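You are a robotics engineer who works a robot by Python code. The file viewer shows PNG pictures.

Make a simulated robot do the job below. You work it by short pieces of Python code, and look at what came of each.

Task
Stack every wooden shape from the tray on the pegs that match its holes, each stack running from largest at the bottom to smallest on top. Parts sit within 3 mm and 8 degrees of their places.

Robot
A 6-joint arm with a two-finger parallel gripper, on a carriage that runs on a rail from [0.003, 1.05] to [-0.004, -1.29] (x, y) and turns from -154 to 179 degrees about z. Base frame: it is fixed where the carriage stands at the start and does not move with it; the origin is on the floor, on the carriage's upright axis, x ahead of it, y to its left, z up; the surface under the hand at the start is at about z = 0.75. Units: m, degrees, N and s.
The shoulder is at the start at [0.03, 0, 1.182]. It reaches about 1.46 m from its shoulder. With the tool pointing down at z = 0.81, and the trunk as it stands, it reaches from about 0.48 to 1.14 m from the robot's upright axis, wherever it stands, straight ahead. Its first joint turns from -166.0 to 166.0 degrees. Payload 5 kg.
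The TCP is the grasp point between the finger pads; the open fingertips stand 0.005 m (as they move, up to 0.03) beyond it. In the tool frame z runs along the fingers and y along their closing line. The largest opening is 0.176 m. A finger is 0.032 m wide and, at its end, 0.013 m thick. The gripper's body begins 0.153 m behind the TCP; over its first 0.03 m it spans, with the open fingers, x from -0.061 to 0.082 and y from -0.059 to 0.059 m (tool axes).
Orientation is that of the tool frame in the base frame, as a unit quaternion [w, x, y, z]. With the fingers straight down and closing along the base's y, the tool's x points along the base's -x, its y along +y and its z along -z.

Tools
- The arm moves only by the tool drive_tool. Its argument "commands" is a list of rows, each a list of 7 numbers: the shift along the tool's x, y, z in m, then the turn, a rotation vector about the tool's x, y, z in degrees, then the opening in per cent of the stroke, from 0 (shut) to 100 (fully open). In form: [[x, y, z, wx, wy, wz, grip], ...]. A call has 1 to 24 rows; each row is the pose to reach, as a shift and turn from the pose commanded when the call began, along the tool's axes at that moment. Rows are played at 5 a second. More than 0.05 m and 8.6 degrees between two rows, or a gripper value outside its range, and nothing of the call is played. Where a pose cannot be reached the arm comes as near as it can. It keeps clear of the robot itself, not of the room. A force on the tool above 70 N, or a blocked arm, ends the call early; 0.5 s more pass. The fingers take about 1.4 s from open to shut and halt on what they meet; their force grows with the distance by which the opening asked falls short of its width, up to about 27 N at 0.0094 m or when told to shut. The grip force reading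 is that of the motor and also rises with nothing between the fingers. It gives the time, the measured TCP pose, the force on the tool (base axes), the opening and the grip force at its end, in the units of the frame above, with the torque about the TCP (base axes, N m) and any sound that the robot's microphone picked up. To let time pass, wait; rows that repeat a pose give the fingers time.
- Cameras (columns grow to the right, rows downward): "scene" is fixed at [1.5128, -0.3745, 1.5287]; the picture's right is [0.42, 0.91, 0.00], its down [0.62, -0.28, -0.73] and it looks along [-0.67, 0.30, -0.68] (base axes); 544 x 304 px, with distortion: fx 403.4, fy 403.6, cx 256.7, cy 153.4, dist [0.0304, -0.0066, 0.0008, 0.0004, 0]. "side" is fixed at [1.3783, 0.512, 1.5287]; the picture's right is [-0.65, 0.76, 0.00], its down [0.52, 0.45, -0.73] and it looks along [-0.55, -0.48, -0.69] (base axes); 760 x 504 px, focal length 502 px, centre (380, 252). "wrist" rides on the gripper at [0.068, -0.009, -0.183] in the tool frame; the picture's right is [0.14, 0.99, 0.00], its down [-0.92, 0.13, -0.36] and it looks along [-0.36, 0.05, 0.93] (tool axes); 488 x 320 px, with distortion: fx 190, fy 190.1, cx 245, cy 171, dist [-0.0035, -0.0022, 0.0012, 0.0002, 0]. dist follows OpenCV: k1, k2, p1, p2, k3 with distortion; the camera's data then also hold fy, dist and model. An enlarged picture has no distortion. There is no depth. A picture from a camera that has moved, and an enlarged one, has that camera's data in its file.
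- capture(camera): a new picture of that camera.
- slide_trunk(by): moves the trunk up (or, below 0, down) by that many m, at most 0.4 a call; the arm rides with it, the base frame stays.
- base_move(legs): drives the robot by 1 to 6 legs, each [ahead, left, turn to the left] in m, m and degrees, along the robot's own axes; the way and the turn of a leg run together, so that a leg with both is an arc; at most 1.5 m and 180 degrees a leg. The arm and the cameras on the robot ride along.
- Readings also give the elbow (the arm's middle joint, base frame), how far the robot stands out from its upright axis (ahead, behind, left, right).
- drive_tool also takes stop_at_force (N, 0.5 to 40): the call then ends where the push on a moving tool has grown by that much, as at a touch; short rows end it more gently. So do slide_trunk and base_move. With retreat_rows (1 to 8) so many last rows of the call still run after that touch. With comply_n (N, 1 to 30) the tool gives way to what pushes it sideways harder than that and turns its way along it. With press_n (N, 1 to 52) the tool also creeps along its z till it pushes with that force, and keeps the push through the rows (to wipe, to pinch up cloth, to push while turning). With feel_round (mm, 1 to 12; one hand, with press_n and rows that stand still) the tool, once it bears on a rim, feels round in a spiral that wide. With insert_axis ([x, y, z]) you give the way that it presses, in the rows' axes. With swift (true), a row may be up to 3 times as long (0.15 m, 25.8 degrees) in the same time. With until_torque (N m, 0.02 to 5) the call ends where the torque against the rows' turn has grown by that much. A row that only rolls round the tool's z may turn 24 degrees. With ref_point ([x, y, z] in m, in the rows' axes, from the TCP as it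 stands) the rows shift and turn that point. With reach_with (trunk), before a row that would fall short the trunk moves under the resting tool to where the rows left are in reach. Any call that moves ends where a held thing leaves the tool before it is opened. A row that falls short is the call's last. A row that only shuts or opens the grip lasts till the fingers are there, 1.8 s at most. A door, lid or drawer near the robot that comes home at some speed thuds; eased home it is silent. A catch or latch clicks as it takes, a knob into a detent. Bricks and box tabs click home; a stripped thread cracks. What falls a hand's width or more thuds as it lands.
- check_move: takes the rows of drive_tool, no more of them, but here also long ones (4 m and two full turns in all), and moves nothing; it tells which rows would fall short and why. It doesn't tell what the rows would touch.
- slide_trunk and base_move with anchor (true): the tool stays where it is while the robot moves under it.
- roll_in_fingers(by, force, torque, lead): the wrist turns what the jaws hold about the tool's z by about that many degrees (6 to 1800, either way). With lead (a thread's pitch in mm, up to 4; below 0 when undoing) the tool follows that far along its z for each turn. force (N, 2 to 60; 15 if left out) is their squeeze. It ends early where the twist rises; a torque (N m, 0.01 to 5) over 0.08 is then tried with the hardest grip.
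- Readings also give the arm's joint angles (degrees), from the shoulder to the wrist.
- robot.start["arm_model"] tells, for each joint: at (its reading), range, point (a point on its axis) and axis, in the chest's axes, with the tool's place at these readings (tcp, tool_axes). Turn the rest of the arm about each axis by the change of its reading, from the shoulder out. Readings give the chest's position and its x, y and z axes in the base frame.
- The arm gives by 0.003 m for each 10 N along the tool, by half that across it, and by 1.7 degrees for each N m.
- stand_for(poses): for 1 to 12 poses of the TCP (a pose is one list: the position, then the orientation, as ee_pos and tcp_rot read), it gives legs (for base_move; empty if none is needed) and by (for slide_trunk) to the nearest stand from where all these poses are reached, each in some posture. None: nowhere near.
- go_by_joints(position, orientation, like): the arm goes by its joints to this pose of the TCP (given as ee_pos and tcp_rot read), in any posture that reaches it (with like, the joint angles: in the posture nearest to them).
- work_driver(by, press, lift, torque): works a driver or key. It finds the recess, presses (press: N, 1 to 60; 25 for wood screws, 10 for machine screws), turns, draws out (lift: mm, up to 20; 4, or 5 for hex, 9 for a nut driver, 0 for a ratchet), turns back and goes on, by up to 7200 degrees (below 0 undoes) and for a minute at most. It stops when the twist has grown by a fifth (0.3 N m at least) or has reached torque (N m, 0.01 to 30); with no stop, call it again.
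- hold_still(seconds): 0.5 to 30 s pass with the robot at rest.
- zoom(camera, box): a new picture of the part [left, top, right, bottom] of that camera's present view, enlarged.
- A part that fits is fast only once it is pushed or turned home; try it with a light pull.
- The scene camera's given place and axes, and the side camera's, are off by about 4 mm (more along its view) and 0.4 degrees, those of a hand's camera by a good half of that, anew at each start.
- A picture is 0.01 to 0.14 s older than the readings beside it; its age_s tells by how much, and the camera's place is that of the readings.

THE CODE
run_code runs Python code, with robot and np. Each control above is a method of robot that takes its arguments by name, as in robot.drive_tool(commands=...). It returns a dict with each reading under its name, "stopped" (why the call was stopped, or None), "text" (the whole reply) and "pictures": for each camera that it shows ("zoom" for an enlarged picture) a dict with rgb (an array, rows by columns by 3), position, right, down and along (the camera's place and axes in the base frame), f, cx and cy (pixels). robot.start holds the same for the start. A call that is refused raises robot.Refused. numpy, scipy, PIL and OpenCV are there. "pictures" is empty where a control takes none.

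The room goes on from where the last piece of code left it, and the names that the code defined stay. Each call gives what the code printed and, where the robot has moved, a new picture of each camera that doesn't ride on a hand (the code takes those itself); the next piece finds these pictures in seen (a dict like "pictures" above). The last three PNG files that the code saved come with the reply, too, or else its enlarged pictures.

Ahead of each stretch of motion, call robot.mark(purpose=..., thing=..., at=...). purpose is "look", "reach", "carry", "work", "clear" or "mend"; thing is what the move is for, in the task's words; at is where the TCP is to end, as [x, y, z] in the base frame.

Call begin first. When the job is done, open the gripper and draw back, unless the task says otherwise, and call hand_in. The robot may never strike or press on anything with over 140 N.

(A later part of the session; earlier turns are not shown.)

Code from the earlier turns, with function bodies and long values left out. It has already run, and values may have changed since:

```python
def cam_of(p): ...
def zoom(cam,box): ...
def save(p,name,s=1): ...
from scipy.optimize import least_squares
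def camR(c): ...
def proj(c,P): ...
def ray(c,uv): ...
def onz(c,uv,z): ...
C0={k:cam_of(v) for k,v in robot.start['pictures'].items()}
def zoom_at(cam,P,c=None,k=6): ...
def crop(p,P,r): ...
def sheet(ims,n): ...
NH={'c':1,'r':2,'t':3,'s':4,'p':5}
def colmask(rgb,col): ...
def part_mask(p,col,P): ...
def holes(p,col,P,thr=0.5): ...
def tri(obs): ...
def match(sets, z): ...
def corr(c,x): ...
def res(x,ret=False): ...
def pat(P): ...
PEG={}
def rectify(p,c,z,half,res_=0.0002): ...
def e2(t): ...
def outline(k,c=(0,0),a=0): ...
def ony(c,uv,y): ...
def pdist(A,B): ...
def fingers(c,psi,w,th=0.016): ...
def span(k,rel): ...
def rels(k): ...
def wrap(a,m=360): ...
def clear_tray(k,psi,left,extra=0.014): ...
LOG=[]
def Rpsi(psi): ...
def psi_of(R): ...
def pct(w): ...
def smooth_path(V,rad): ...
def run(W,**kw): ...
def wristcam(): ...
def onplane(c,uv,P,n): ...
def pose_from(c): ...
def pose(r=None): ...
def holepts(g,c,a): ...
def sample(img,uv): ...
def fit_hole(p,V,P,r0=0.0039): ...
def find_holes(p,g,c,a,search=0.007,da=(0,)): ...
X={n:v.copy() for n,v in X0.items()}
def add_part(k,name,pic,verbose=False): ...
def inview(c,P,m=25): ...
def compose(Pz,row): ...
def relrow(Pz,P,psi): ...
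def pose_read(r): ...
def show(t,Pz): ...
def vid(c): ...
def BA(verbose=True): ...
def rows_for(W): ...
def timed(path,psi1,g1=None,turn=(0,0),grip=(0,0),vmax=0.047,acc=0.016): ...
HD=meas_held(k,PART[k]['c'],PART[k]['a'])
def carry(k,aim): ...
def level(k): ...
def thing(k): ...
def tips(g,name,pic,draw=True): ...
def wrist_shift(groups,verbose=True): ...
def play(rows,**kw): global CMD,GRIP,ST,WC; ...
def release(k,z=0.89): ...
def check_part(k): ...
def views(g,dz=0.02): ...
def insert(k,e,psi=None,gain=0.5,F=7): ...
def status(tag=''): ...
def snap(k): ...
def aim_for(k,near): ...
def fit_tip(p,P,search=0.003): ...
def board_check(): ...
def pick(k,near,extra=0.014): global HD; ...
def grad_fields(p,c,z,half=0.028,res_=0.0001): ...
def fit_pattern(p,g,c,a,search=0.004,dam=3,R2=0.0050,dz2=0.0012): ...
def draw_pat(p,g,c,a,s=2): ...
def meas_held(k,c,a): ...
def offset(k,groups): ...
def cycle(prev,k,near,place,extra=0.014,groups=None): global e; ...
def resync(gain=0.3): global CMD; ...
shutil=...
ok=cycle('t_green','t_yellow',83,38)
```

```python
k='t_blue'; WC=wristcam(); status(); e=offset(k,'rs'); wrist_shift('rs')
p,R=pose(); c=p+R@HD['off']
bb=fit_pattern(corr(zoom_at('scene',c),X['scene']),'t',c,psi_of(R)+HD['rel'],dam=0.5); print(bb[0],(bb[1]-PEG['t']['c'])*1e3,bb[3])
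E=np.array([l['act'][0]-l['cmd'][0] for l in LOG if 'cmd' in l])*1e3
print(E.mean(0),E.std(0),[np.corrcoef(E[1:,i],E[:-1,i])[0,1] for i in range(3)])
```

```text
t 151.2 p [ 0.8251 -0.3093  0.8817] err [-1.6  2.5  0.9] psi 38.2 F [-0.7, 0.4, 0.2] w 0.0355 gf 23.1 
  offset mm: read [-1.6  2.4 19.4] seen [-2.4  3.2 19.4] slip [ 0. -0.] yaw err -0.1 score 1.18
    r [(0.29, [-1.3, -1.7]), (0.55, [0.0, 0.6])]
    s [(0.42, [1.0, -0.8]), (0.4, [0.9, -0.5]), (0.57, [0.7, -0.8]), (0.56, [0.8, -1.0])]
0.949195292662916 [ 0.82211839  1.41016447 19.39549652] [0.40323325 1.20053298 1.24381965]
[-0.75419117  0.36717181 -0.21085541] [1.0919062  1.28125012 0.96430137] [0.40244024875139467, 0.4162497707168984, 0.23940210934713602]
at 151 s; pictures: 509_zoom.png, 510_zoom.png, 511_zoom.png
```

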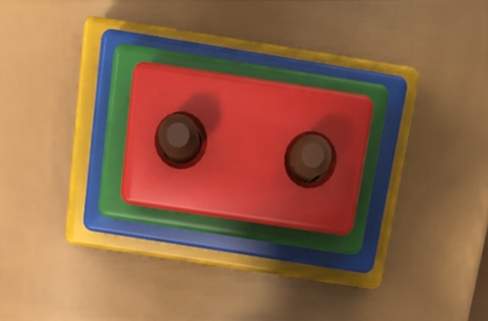

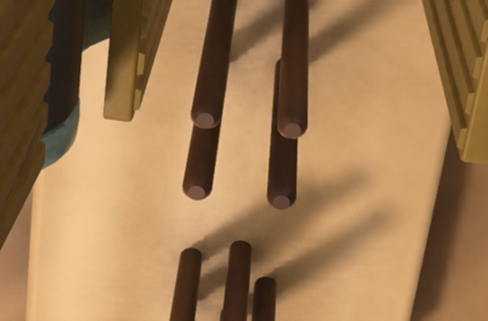

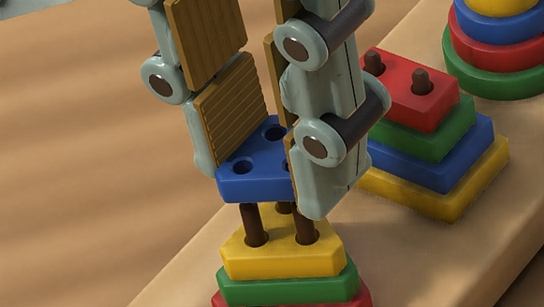

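```python
def offset(k,groups):
    p,R=pose(); c=p+R@HD['off']; a=psi_of(R)+HD['rel']; e0=c-PEG[k[0]]['c']; Tp=[]; Fx=[]
    for g in groups:
        if inview(WC,PEG[g]['c'],15):
            Tp+=[t for t in tips(g,'wrist',zoom_at('wrist',PEG[g]['c'],WC))[0] if t[2]>0.15]
    for n in ('scene','side'):
        pic=corr(zoom_at(n,c),X[n]); bb=fit_pattern(pic,k[0],c,a,search=0.0045,dam=0,R2=0.0049)
        if bb[3].max()>1.0: Fx.append((bb[1]-c,(c-pic['position'])))
    def f(t):
        r=[(tp[3][:2]+t[:2]-t[2]*(tp[1]-WC['position'])[:2]/(tp[1]-WC['position'])[2])/0.0003 for tp in Tp]
        r+=[(t[:2]-t[2]*d[:2]/d[2]-s_[:2])/0.0003 for s_,d in Fx for _ in (0,1)]
        return np.concatenate(r+[t/0.0015])
    s=least_squares(f,np.zeros(3),x_scale=0.001,loss='soft_l1'); e=e0+s.x
    b=fit_pattern(corr(zoom_at('wrist',c,WC,k=5),X['wrist']),k[0],c,a,search=0.002,R2=0.0049)
    print('  offset mm: read',(e0*1e3).round(1),'seen',(e*1e3).round(1),'n',len(Tp),len(Fx),'mad',np.median(np.abs(s.fun)).round(2),'slip',((b[1]-c)[:2]*1e3).round(1),'yaw err',round(wrap(b[2]-PEG[k[0]]['a'],360/NH[k[0]]),1))
    assert np.linalg.norm(b[1]-c)<0.0007
    return e
e=offset(k,'rs'); assert np.linalg.norm(e[:2])<0.003
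print(insert(k,e,gain=0.4,F=10)); save(views('t',0.03),'a.png')
```

```text
offset mm: read [-1.6  2.4 19.4] seen [-1.4  1.9 17.2] n 6 1 mad 0.2 slip [ 0. -0.] yaw err -0.1
  extra {'stopped in row 6': "the force on the tool changed by as much as was asked; the commanded pose now lies on the row's line, as far along as the tool got"}
  seat t 153.2 p [ 0.8269 -0.3098  0.8525] err [-0.4  2.7  0. ] psi 38.2 F [0.1, 0.5, 1.1] w 0.0355 gf 22.8 stopped in row 6: the force on the tool changed by
  above seat mm -0.3
True
at 153 s; pictures: scene, side, a.png
```

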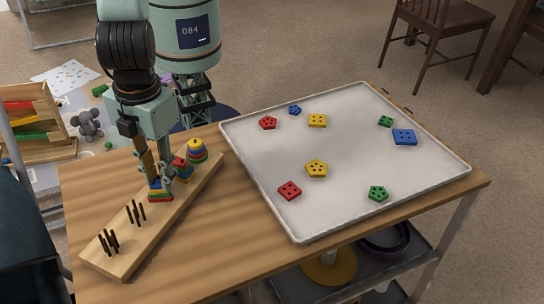

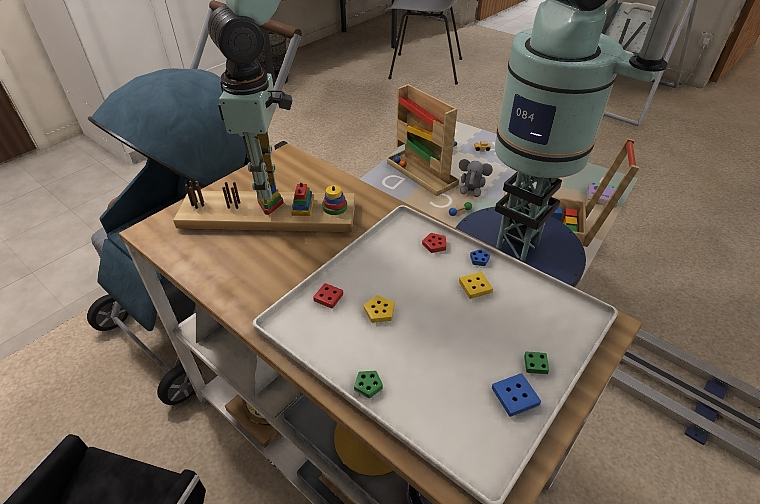

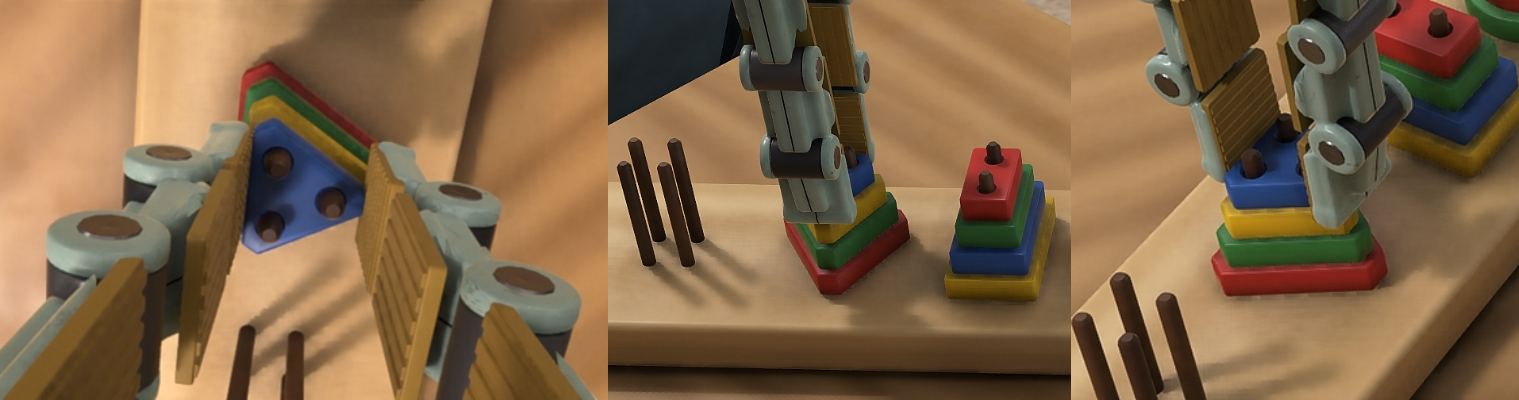

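```python
resync(); print(cycle('t_blue','s_blue',62,38))
```

```text
clear t 154.7 p [ 0.8271 -0.3111  0.8896] err [ 0.2  0.8 -0.4] psi 38.1 F [0.3, 0.2, -0.7] w 0.0471 gf 0.2 
pick s_blue psi 62.1 w 0.0596 clear 10.3
  down t 159.2 p [0.8818 0.3883 0.7883] err [-0.1 -0.5 -1. ] psi 62.2 F [0.5, -0.2, -0.2] w 0.0711 gf 0.1 
  extra {'mean force': [0.08, -0.25, 0.18]}
  grip t 159.9 p [0.8819 0.3882 0.7884] err [-0.  -0.6 -0.9] psi 62.2 F [-0.6, 0.4, 0.6] w 0.0601 gf 23.0 
  held True 1.17 [1.16 1.14 1.19 1.18] off [ 1.2   0.63 19.95] rel -45.04
  board n 30 shift [-0.01  0.  ] turn 0.0 mad 0.1
  hover t 164.7 p [ 0.8765 -0.3837  0.8788] err [-2.2  0.1 -1.2] psi 38.2 F [0.1, 0.6, -0.9] w 0.0601 gf 23.5 
  offset mm: read [-2.2  0.1 17.3] seen [-0.4 -1.2 17.1] n 8 2 mad 0.31 slip [-0.  0.] yaw err -0.1
  extra {'stopped in row 14': "the force on the tool changed by as much as was asked; the commanded pose now lies on the row's line, as far along as the tool got"}
  seat t 168.4 p [ 0.8774 -0.3833  0.814 ] err [-1.4  0.3  0. ] psi 38.2 F [0.2, 0.1, 1.1] w 0.0601 gf 23.3 stopped in row 14: the force on the tool changed b
  above seat mm 1.0
True
at 168 s; pictures: scene, side, a.png, b.png
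```

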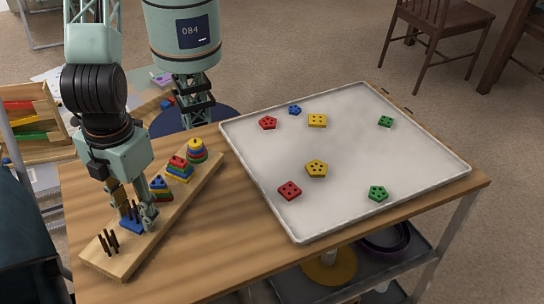

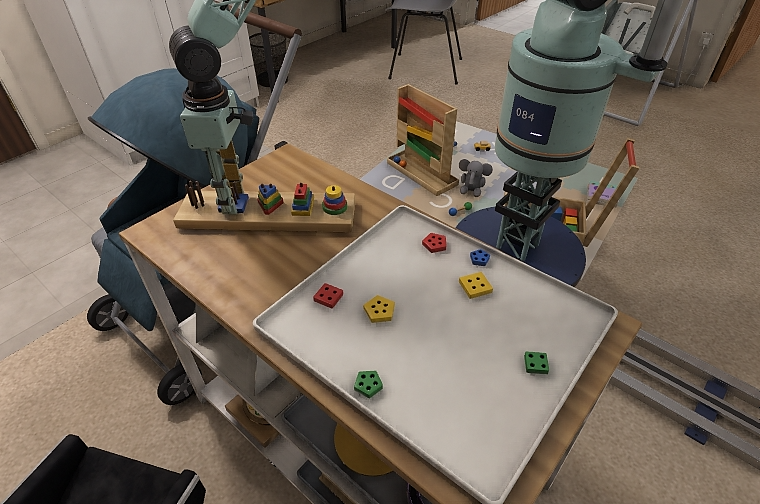

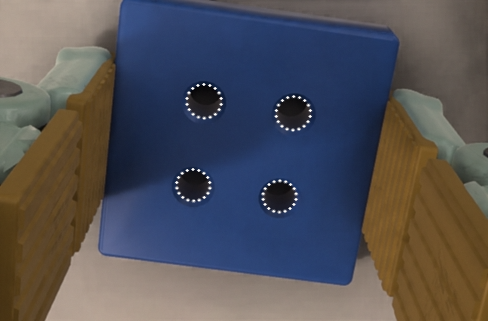

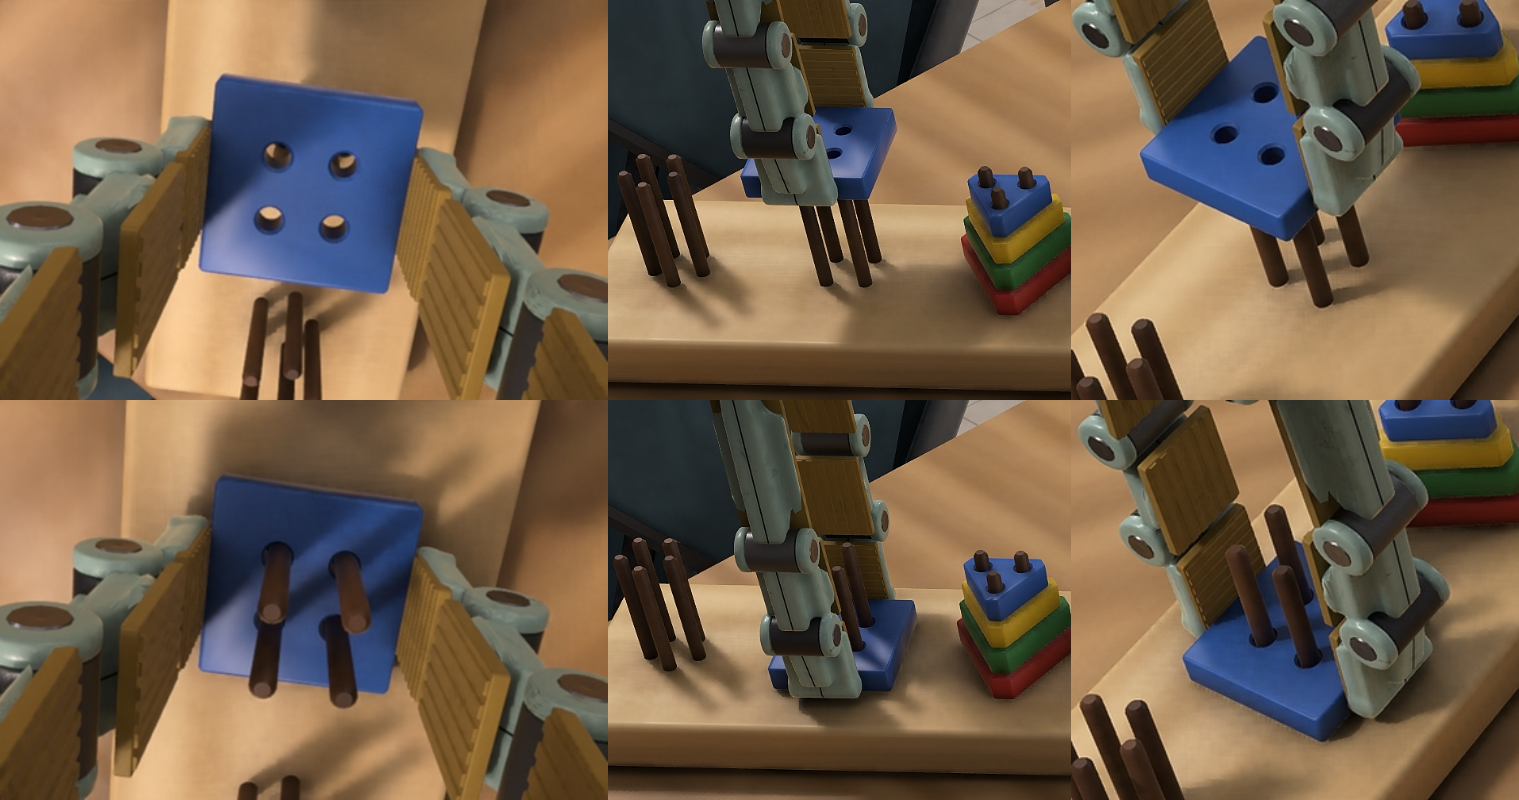

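```python
resync(0.2); ok=cycle('s_blue','s_yellow',60,38); print(ok)
if ok:
    shutil.copy('b.png','c.png'); resync(0.2); print(cycle('s_yellow','s_red',13,38))
```

```text
clear t 170.3 p [ 0.88   -0.3837  0.8895] err [ 1.3  0.  -0.5] psi 38.3 F [0.0, 0.3, 0.3] w 0.0719 gf 0.0 
pick s_yellow psi 60.0 w 0.0522 clear 15.3
  down t 174.4 p [0.7094 0.1967 0.788 ] err [-0.1 -1.3 -1.3] psi 60.1 F [0.1, -0.2, 0.5] w 0.0663 gf 0.0 
  extra {'mean force': [-0.06, 0.04, 0.34]}
  grip t 175.1 p [0.7094 0.1968 0.788 ] err [-0.1 -1.2 -1.3] psi 60.1 F [-0.4, 0.1, 1.0] w 0.0525 gf 23.4 
  held True 1.25 [1.23 1.25 1.25 1.26] off [ 0.85  0.7  19.73] rel -45.02
  board n 30 shift [-0.01 -0.  ] turn 0.01 mad 0.1
  hover t 179.3 p [ 0.8786 -0.3825  0.8777] err [ 0.2  1.1 -2.2] psi 38.4 F [0.3, 0.1, 0.3] w 0.0525 gf 22.8 
  offset mm: read [ 0.3  1.1 16.3] seen [-0.1 -0.2 16.1] n 8 2 mad 0.24 slip [-0.  0.] yaw err 0.1
  seat t 182.0 p [ 0.8777 -0.3831  0.8245] err [-0.7  0.4 -0. ] psi 38.3 F [-0.3, -0.1, 4.9] w 0.0525 gf 23.1 
  above seat mm -1.2
True
  clear t 184.2 p [ 0.876  -0.3832  0.8895] err [-2.4  0.4 -0.5] psi 38.3 F [0.3, 0.5, 0.6] w 0.0648 gf 0.1 
pick s_red psi 13.0 w 0.0448 clear 34.0
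  down t 187.1 p [ 0.9298 -0.0132  0.7877] err [ 1.8  0.8 -1.6] psi 13.0 F [0.6, -0.3, 0.8] w 0.0582 gf 0.1 
  extra {'mean force': [0.19, -0.18, -0.06]}
  grip t 187.9 p [ 0.9297 -0.0133  0.7879] err [ 1.7  0.7 -1.4] psi 13.0 F [-0.1, 0.1, -0.3] w 0.0453 gf 24.2 
  held True 1.28 [1.3  1.24 1.27 1.3 ] off [ 0.07  0.7  19.7 ] rel -44.99
  board n 27 shift [ 0.01 -0.04] turn 0.0 mad 0.09
  hover t 191.2 p [ 0.8785 -0.3832  0.8792] err [ 0.5 -0.2 -0.6] psi 38.0 F [0.6, 0.1, -0.2] w 0.0453 gf 23.3 
  offset mm: read [ 0.5 -0.1 17.9] seen [-0.8 -0.7 18.8] n 8 2 mad 0.58 slip [-0.  0.] yaw err -0.3
  seat t 193.4 p [ 0.8773 -0.3822  0.8374] err [-0.9  0.7 -0.1] psi 38.0 F [-1.2, -0.7, 3.1] w 0.0453 gf 23.4 
  above seat mm -1.2
True
at 193 s; pictures: scene, side, c.png, a.png, b.png
```

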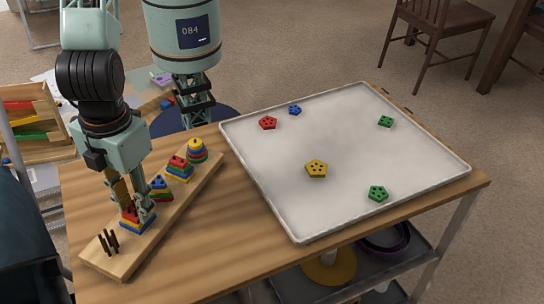

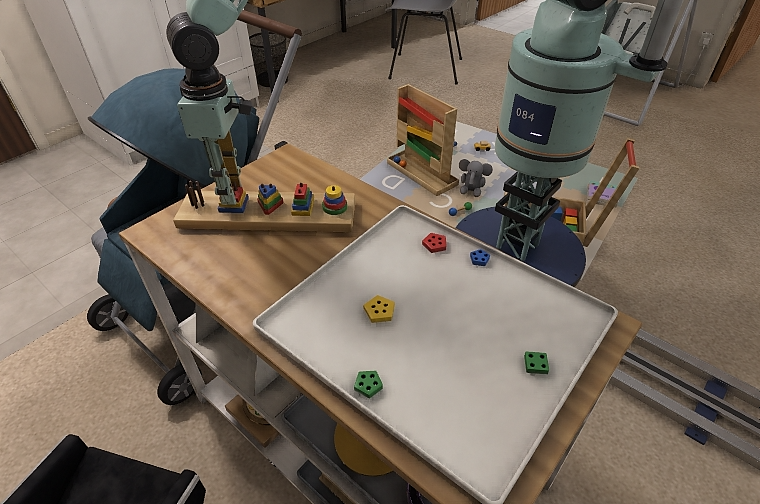

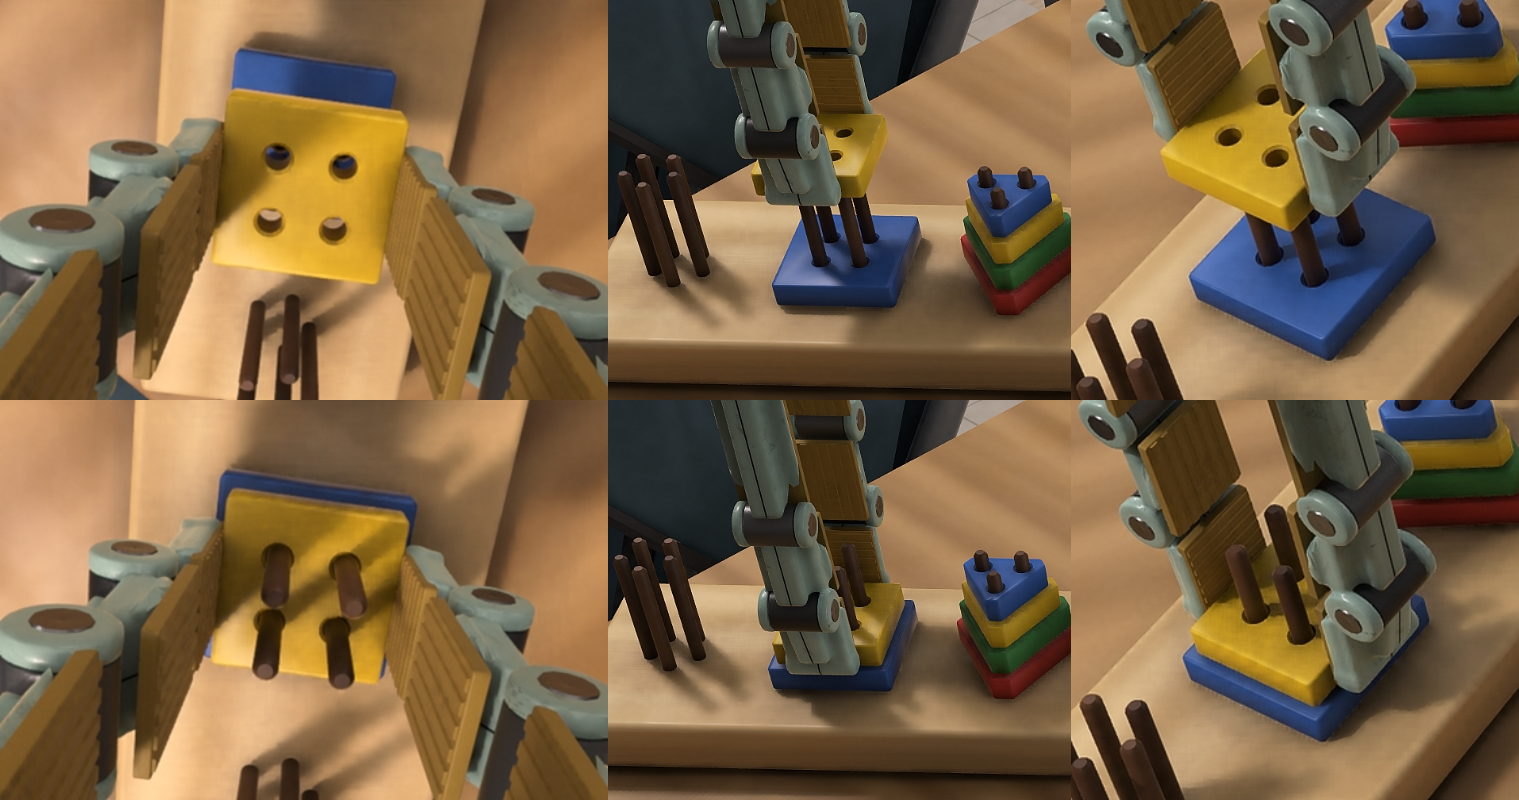

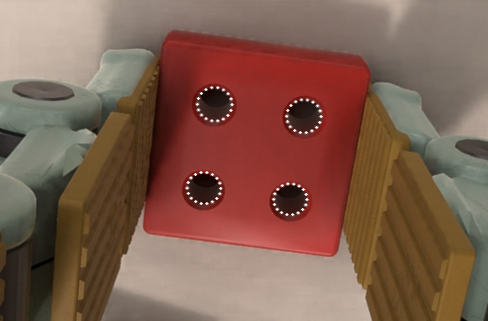

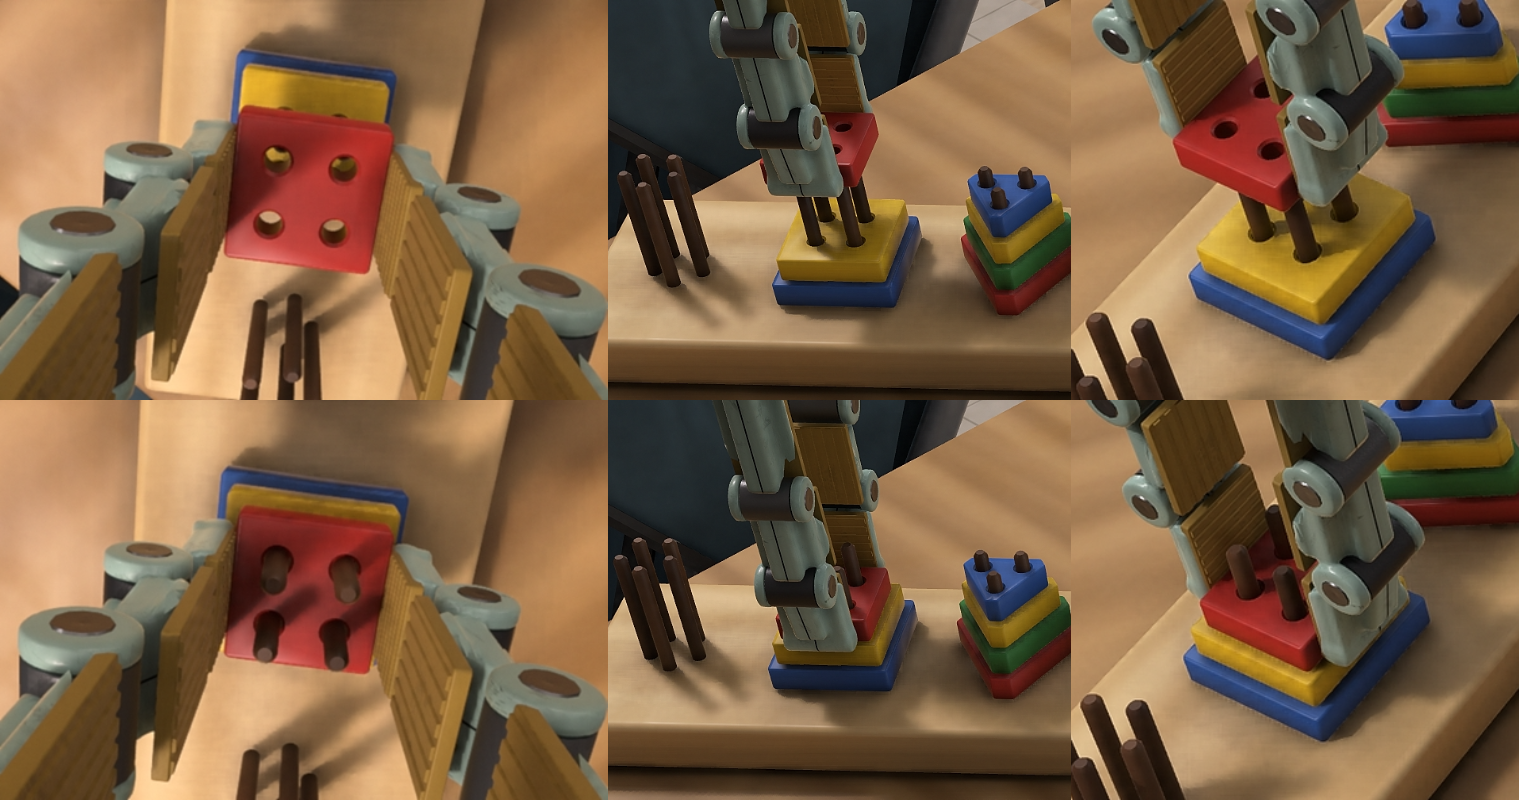

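```python
resync(0.2); print(cycle('s_red','s_green',35,38))
s_=corr(C0['side'],X['side']); c_=corr(C0['scene'],X['scene'])
n_=np.cross(*ray(c_,[(2,112),(19,172)])); print('pram bar',onplane(s_,[(296,42),(257,145)],c_['position'],n_))
print('table corners',onz(s_,[(122,234),(288,144)],0.752))
```

```text
clear t 195.3 p [ 0.8775 -0.3814  0.8889] err [-0.5  1.6 -1.1] psi 38.5 F [-0.5, -0.5, -0.2] w 0.0578 gf 0.0 
pick s_green psi 34.7 w 0.0372 clear 30.0
  down t 200.1 p [0.8003 0.3856 0.7878] err [-1.   0.4 -1.5] psi 34.5 F [0.0, 0.2, 0.0] w 0.0518 gf 0.1 
  extra {'mean force': [-0.52, -0.06, 0.28]}
  grip t 200.9 p [0.8003 0.3855 0.7882] err [-1.   0.3 -1.1] psi 34.5 F [0.1, -0.1, 1.2] w 0.0382 gf 23.8 
  held True 1.13 [1.17 1.07 1.15 1.13] off [ 0.12  0.67 19.83] rel -45.1
  board n 30 shift [0.04 0.05] turn -0.01 mad 0.07
  hover t 205.8 p [ 0.877  -0.3809  0.8782] err [-1.   2.1 -1.7] psi 38.0 F [-0.4, 0.3, 0.1] w 0.0382 gf 24.0 
  offset mm: read [-1.   2.1 16.8] seen [-0.3  1.1 16.1] n 8 2 mad 0.42 slip [-0.  0.] yaw err -0.5
  extra {'stopped in row 6': "the force on the tool changed by as much as was asked; the commanded pose now lies on the row's line, as far along as the tool got"}
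  seat t 207.8 p [ 0.878  -0.3826  0.8515] err [-0.2  0.6  0. ] psi 38.0 F [-0.2, -0.1, -0.3] w 0.0382 gf 24.8 stopped in row 6: the force on the tool changed by
  above seat mm -0.3
True
pram bar [[ 0.43503823 -0.60963283  0.98869746]
 [ 0.61484116 -0.63152752  0.72924286]]
table corners [[ 1.09794858 -0.53000982  0.752     ]
 [ 0.57437929 -0.53345178  0.752     ]]
at 208 s; pictures: scene, side, a.png, b.png
```

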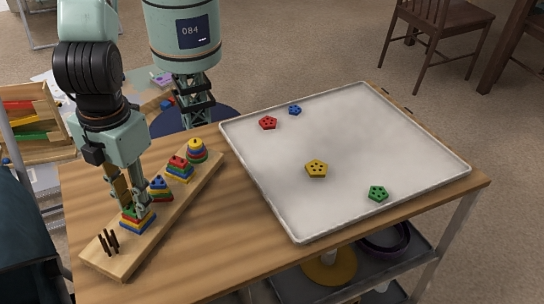

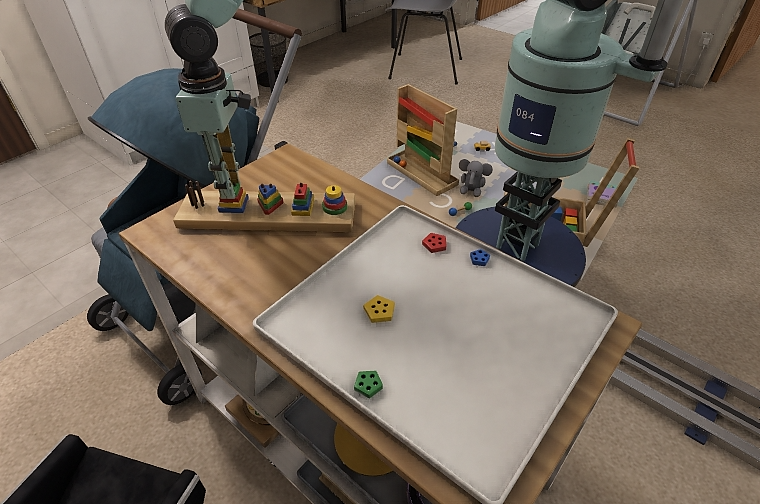

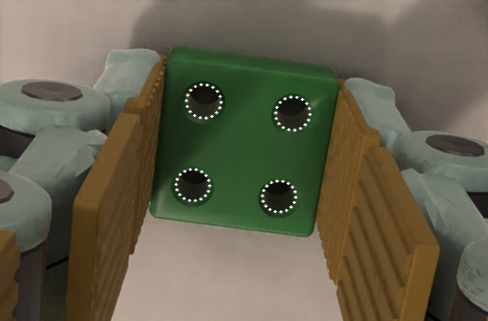

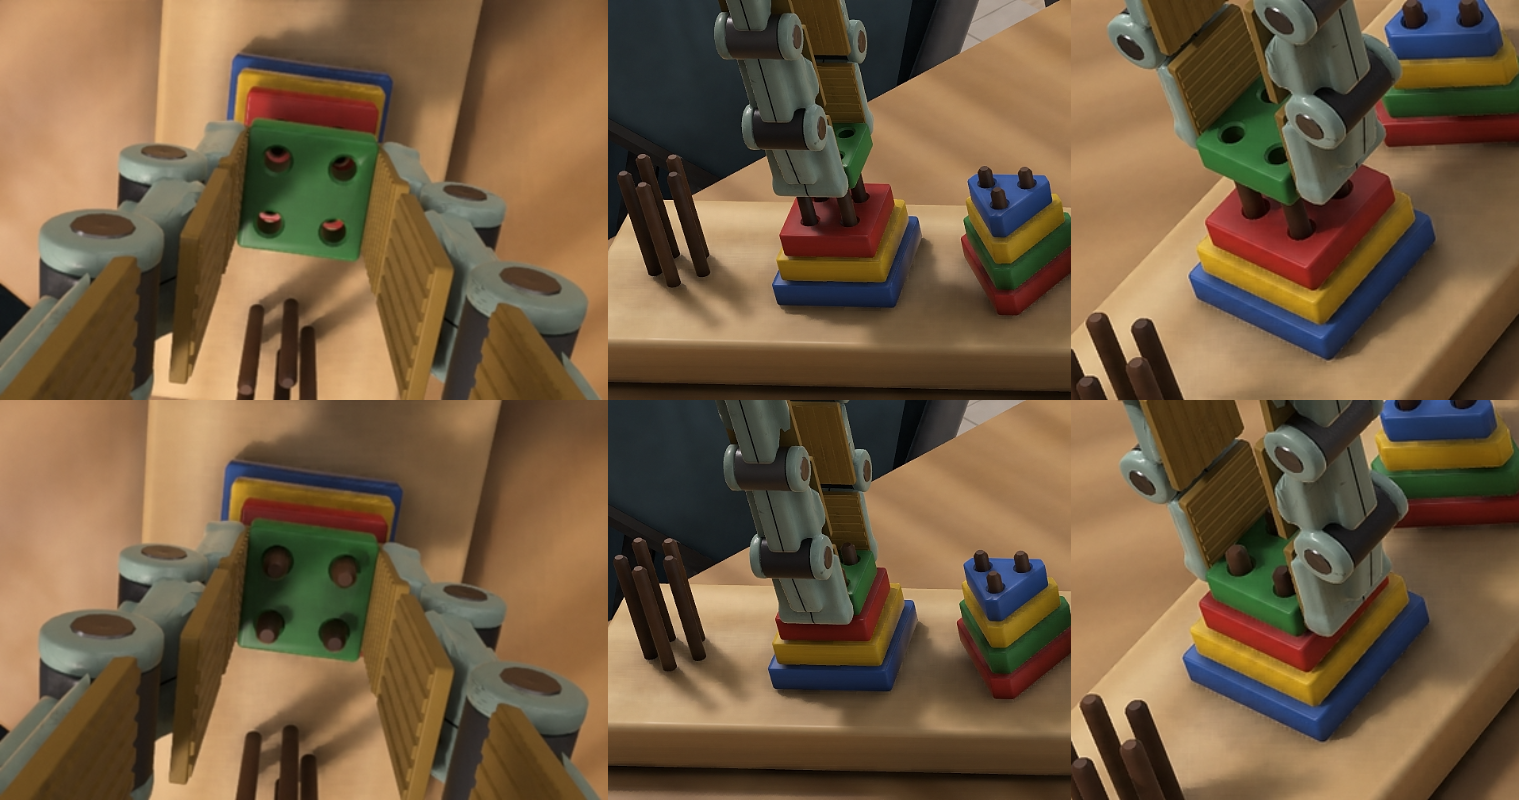

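```python
resync(0.2); print(cycle('s_green','p_yellow',12,38))
```

```text
clear t 209.5 p [ 0.8765 -0.3838  0.8898] err [-1.6 -0.7 -0.2] psi 38.0 F [-0.5, 0.2, -0.8] w 0.0503 gf 0.0 
pick p_yellow psi 12.1 w 0.0597 clear 123.1
  down t 213.0 p [0.8899 0.0903 0.7876] err [-1.2  0.6 -1.7] psi 12.3 F [0.0, 0.2, 0.2] w 0.0723 gf 0.0 
  extra {'mean force': [-0.37, -0.23, 0.24]}
  grip t 213.5 p [0.8893 0.0899 0.7897] err [-1.8  0.1  0.4] psi 12.3 F [0.4, -0.5, -0.1] w 0.0604 gf 23.9 
  held True 1.36 [1.35 1.33 1.37 1.38 1.37] off [ 0.01 -2.46 20.62] rel -0.12
  board n 30 shift [-0.06 -0.04] turn 0.01 mad 0.09
  hover t 217.5 p [ 0.9343 -0.4493  0.8808] err [-0.  -0.2  0.1] psi 38.2 F [-1.1, 0.5, 0.4] w 0.0604 gf 24.3 
  offset mm: read [-0.1 -0.3 18.6] seen [-0.4  0.  18.3] n 4 2 mad 0.36 slip [0. 0.] yaw err -0.2
  extra {'stopped in row 14': "the force on the tool changed by as much as was asked; the commanded pose now lies on the row's line, as far along as the tool got"}
  seat t 221.1 p [ 0.9351 -0.4489  0.8138] err [0.7 0.2 0. ] psi 38.2 F [0.1, 0.7, 0.5] w 0.0604 gf 23.8 stopped in row 14: the force on the tool changed b
  above seat mm 0.2
True
at 221 s; pictures: scene, side, a.png, b.png
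```

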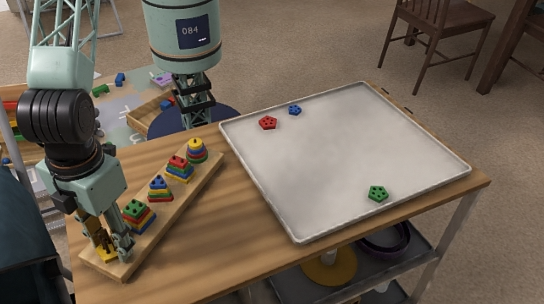

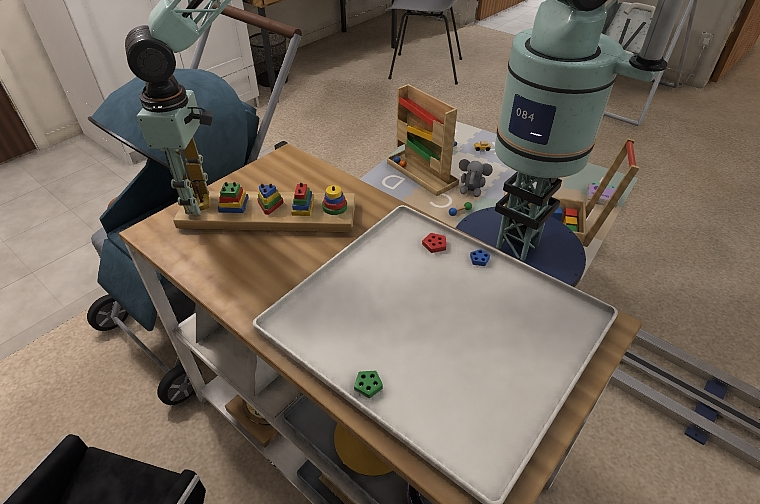

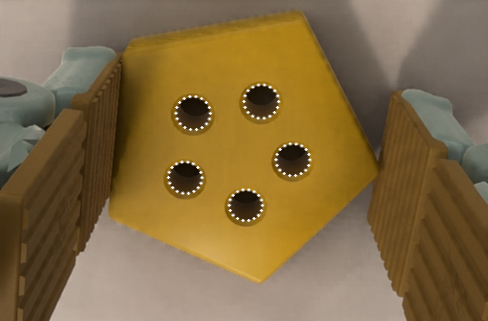

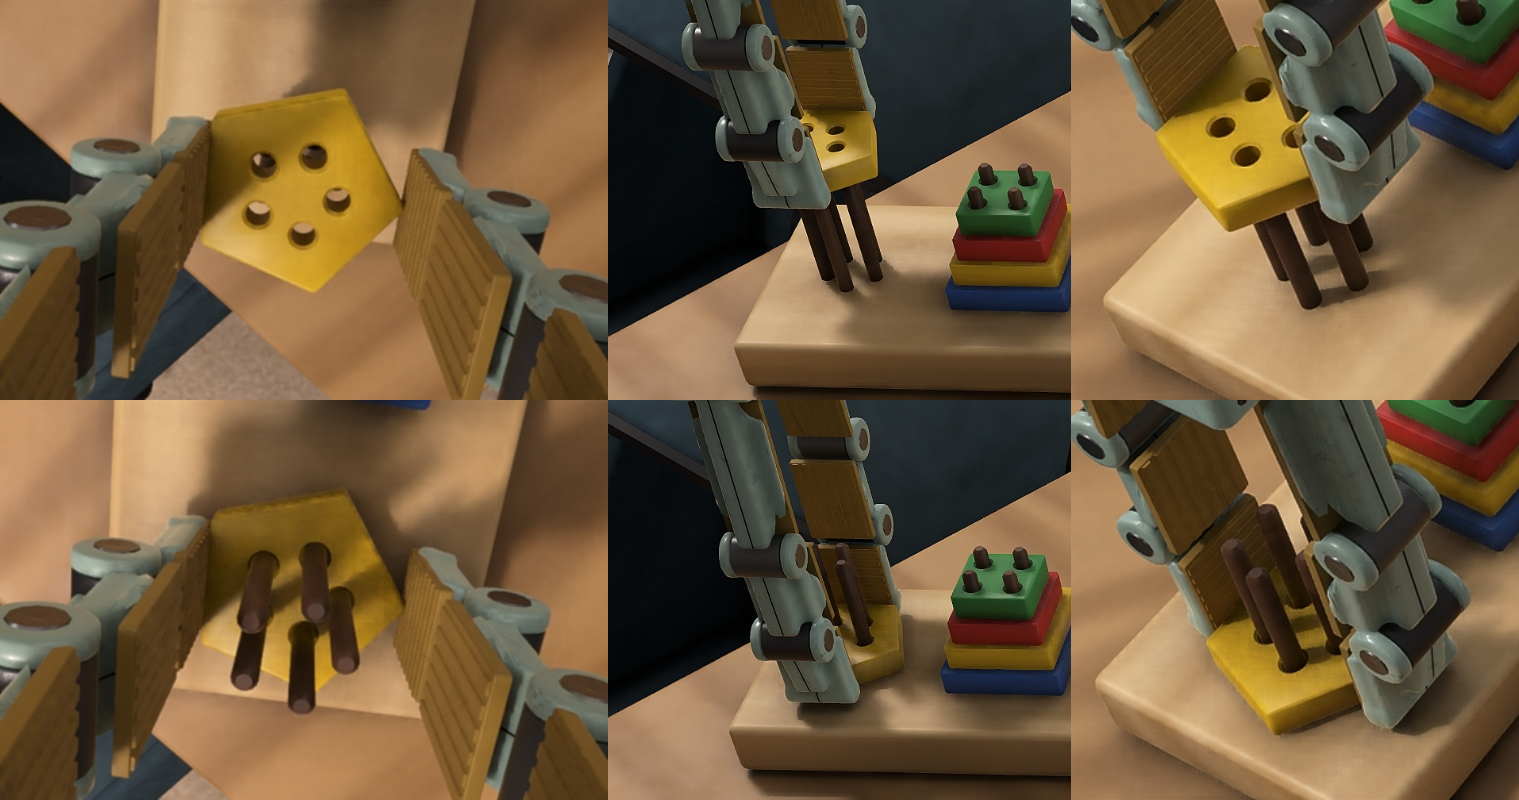

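```python
resync(0.2); ok=cycle('p_yellow','p_red',56,74); print(ok)
if ok:
    shutil.copy('b.png','c.png'); resync(0.2); print(cycle('p_red','p_green',81,74))
```

```text
clear t 223.2 p [ 0.9343 -0.4481  0.8891] err [-0.1  1.1 -0.9] psi 38.2 F [0.0, 0.4, -0.3] w 0.0726 gf 0.0 
pick p_red psi 56.0 w 0.0534 clear 9.9
  down t 227.1 p [0.6576 0.0532 0.789 ] err [ 1.4 -1.6 -0.3] psi 55.9 F [-0.4, 0.2, -0.2] w 0.0696 gf 0.0 
  extra {'mean force': [0.11, -0.23, -0.32]}
  grip t 227.8 p [0.6568 0.0542 0.7894] err [ 0.6 -0.6  0.1] psi 55.9 F [-0.3, -1.0, 0.9] w 0.054 gf 23.3 
  held True 1.19 [1.19 1.14 1.18 1.21 1.25] off [ 1.91  3.41 20.45] rel -35.86
  board n 30 shift [0.02 0.04] turn -0.01 mad 0.1
  hover t 232.0 p [ 0.9354 -0.4537  0.8801] err [ 2.1  0.8 -0.4] psi 74.3 F [0.5, 0.0, -0.7] w 0.054 gf 22.3 
  offset mm: read [ 2.2  0.8 18. ] seen [ 2.  -0.7 19.2] n 7 1 mad 0.6 slip [0. 0.] yaw err 0.1
  seat t 234.9 p [ 0.9341 -0.4547  0.8254] err [ 1.3 -0.3  0.1] psi 74.3 F [0.3, 0.2, 2.2] w 0.054 gf 23.0 
  above seat mm -1.1
True
  clear t 237.0 p [ 0.9341 -0.4537  0.8906] err [0.9 0.8 0.6] psi 74.3 F [0.2, 0.2, 0.7] w 0.0664 gf 0.1 
pick p_green psi 80.7 w 0.0469 clear 14.6
  down t 241.2 p [1.0281 0.1808 0.7882] err [-0.7  0.1 -1.1] psi 80.4 F [-0.3, 0.2, -0.3] w 0.0604 gf 0.1 
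  extra {'mean force': [0.05, 0.0, -0.12]}
  grip t 242.0 p [1.0286 0.1805 0.7883] err [-0.2 -0.2 -1. ] psi 80.4 F [-0.2, -0.2, 0.4] w 0.0479 gf 22.7 
  held True 1.08 [1.12 1.09 1.01 1.11 1.08] off [ 0.91  3.07 19.88] rel -107.77
  board n 30 shift [ 0.07 -0.14] turn -0.01 mad 0.06
  hover t 246.3 p [ 0.9317 -0.4537  0.8817] err [-0.8  0.4  1.7] psi 74.1 F [0.3, 0.3, 0.5] w 0.0479 gf 23.2 
  offset mm: read [-0.7  0.4 20.2] seen [ 0.8 -0.7 20.4] n 7 1 mad 0.72 slip [0. 0.] yaw err -0.1
  seat t 248.6 p [ 0.9335 -0.4531  0.8384] err [1.2 0.7 0.7] psi 74.1 F [0.5, -0.8, 0.1] w 0.0479 gf 23.1 
  above seat mm -0.9
True
at 249 s; pictures: scene, side, c.png, a.png, b.png
```

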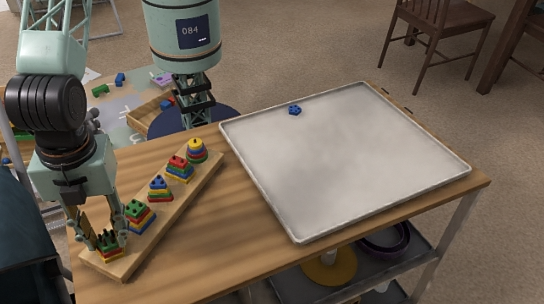

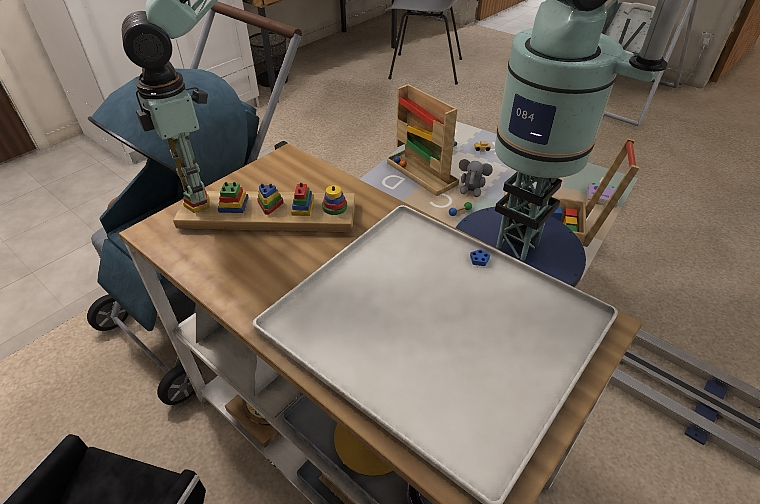

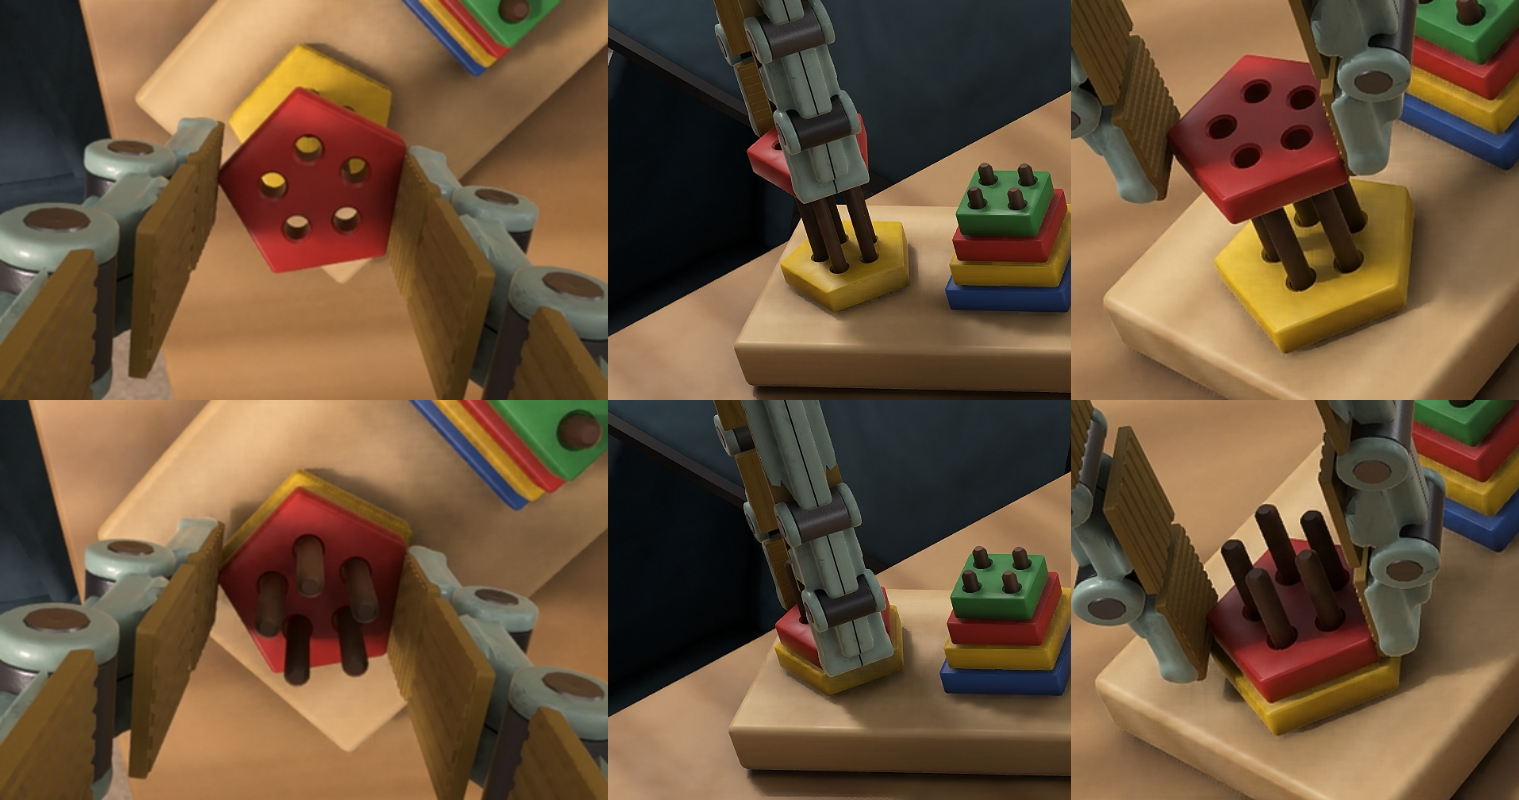

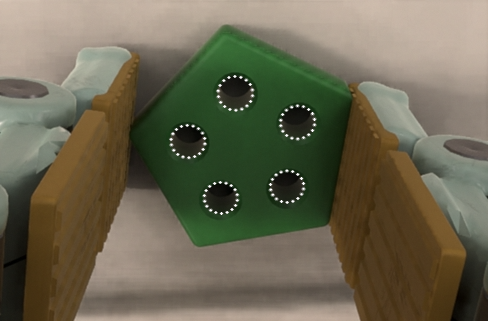

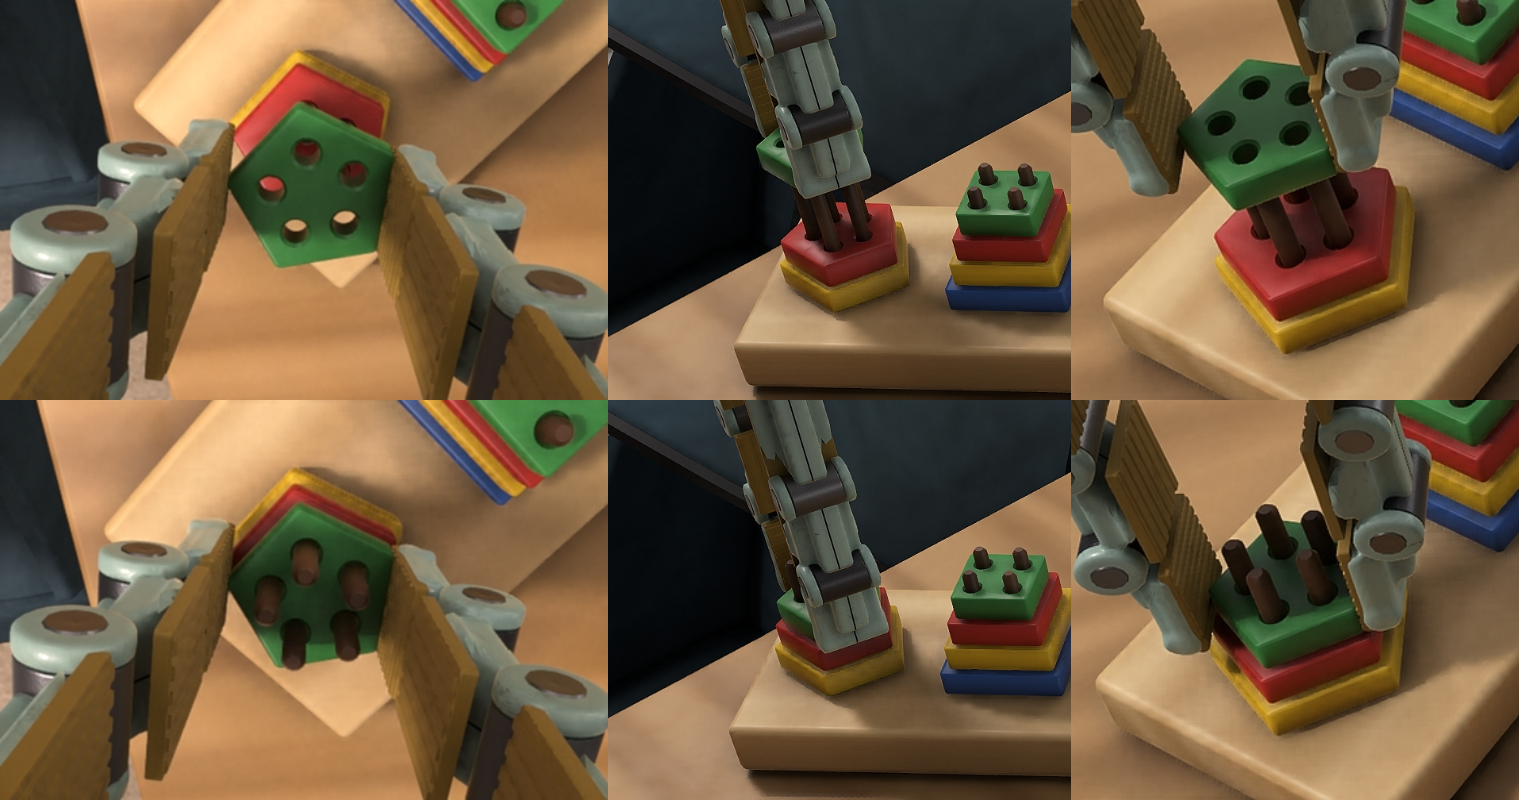

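```python
resync(0.2); print(cycle('p_green','p_blue',101,74))
```

```text
clear t 250.1 p [ 0.9321 -0.4543  0.8911] err [-0.3 -0.3  1.1] psi 74.0 F [0.5, 0.1, 1.9] w 0.0599 gf 0.0 
pick p_blue psi 100.6 w 0.0406 clear 9.7
  down t 254.6 p [0.6351 0.1573 0.7881] err [ 0.  -1.3 -1.2] psi 100.4 F [-0.3, -0.2, 0.2] w 0.0538 gf 0.0 
  extra {'mean force': [0.19, -0.05, -0.05]}
  grip t 255.3 p [0.635  0.1574 0.7881] err [-0.  -1.2 -1.2] psi 100.4 F [0.3, 0.3, 0.7] w 0.0415 gf 22.9 
  held True 1.05 [1.06 1.06 1.02 1.11 1.02] off [ 0.44  2.73 19.77] rel -107.84
  board n 30 shift [0.01 0.02] turn 0.02 mad 0.09
  hover t 259.6 p [ 0.9308 -0.4539  0.8798] err [-1.4 -0.4 -0.1] psi 74.2 F [0.7, 0.2, -0.4] w 0.0415 gf 23.0 
  offset mm: read [-1.4 -0.4 18.4] seen [ 1.3 -0.3 19.9] n 7 1 mad 0.13 slip [-0.  -0.1] yaw err 0.0
  seat t 261.3 p [ 0.9321 -0.4543  0.8515] err [ 0.2 -0.8  0.9] psi 74.2 F [0.3, 1.1, 1.3] w 0.0415 gf 22.9 
  above seat mm -0.7
True
at 261 s; pictures: scene, side, a.png, b.png
```

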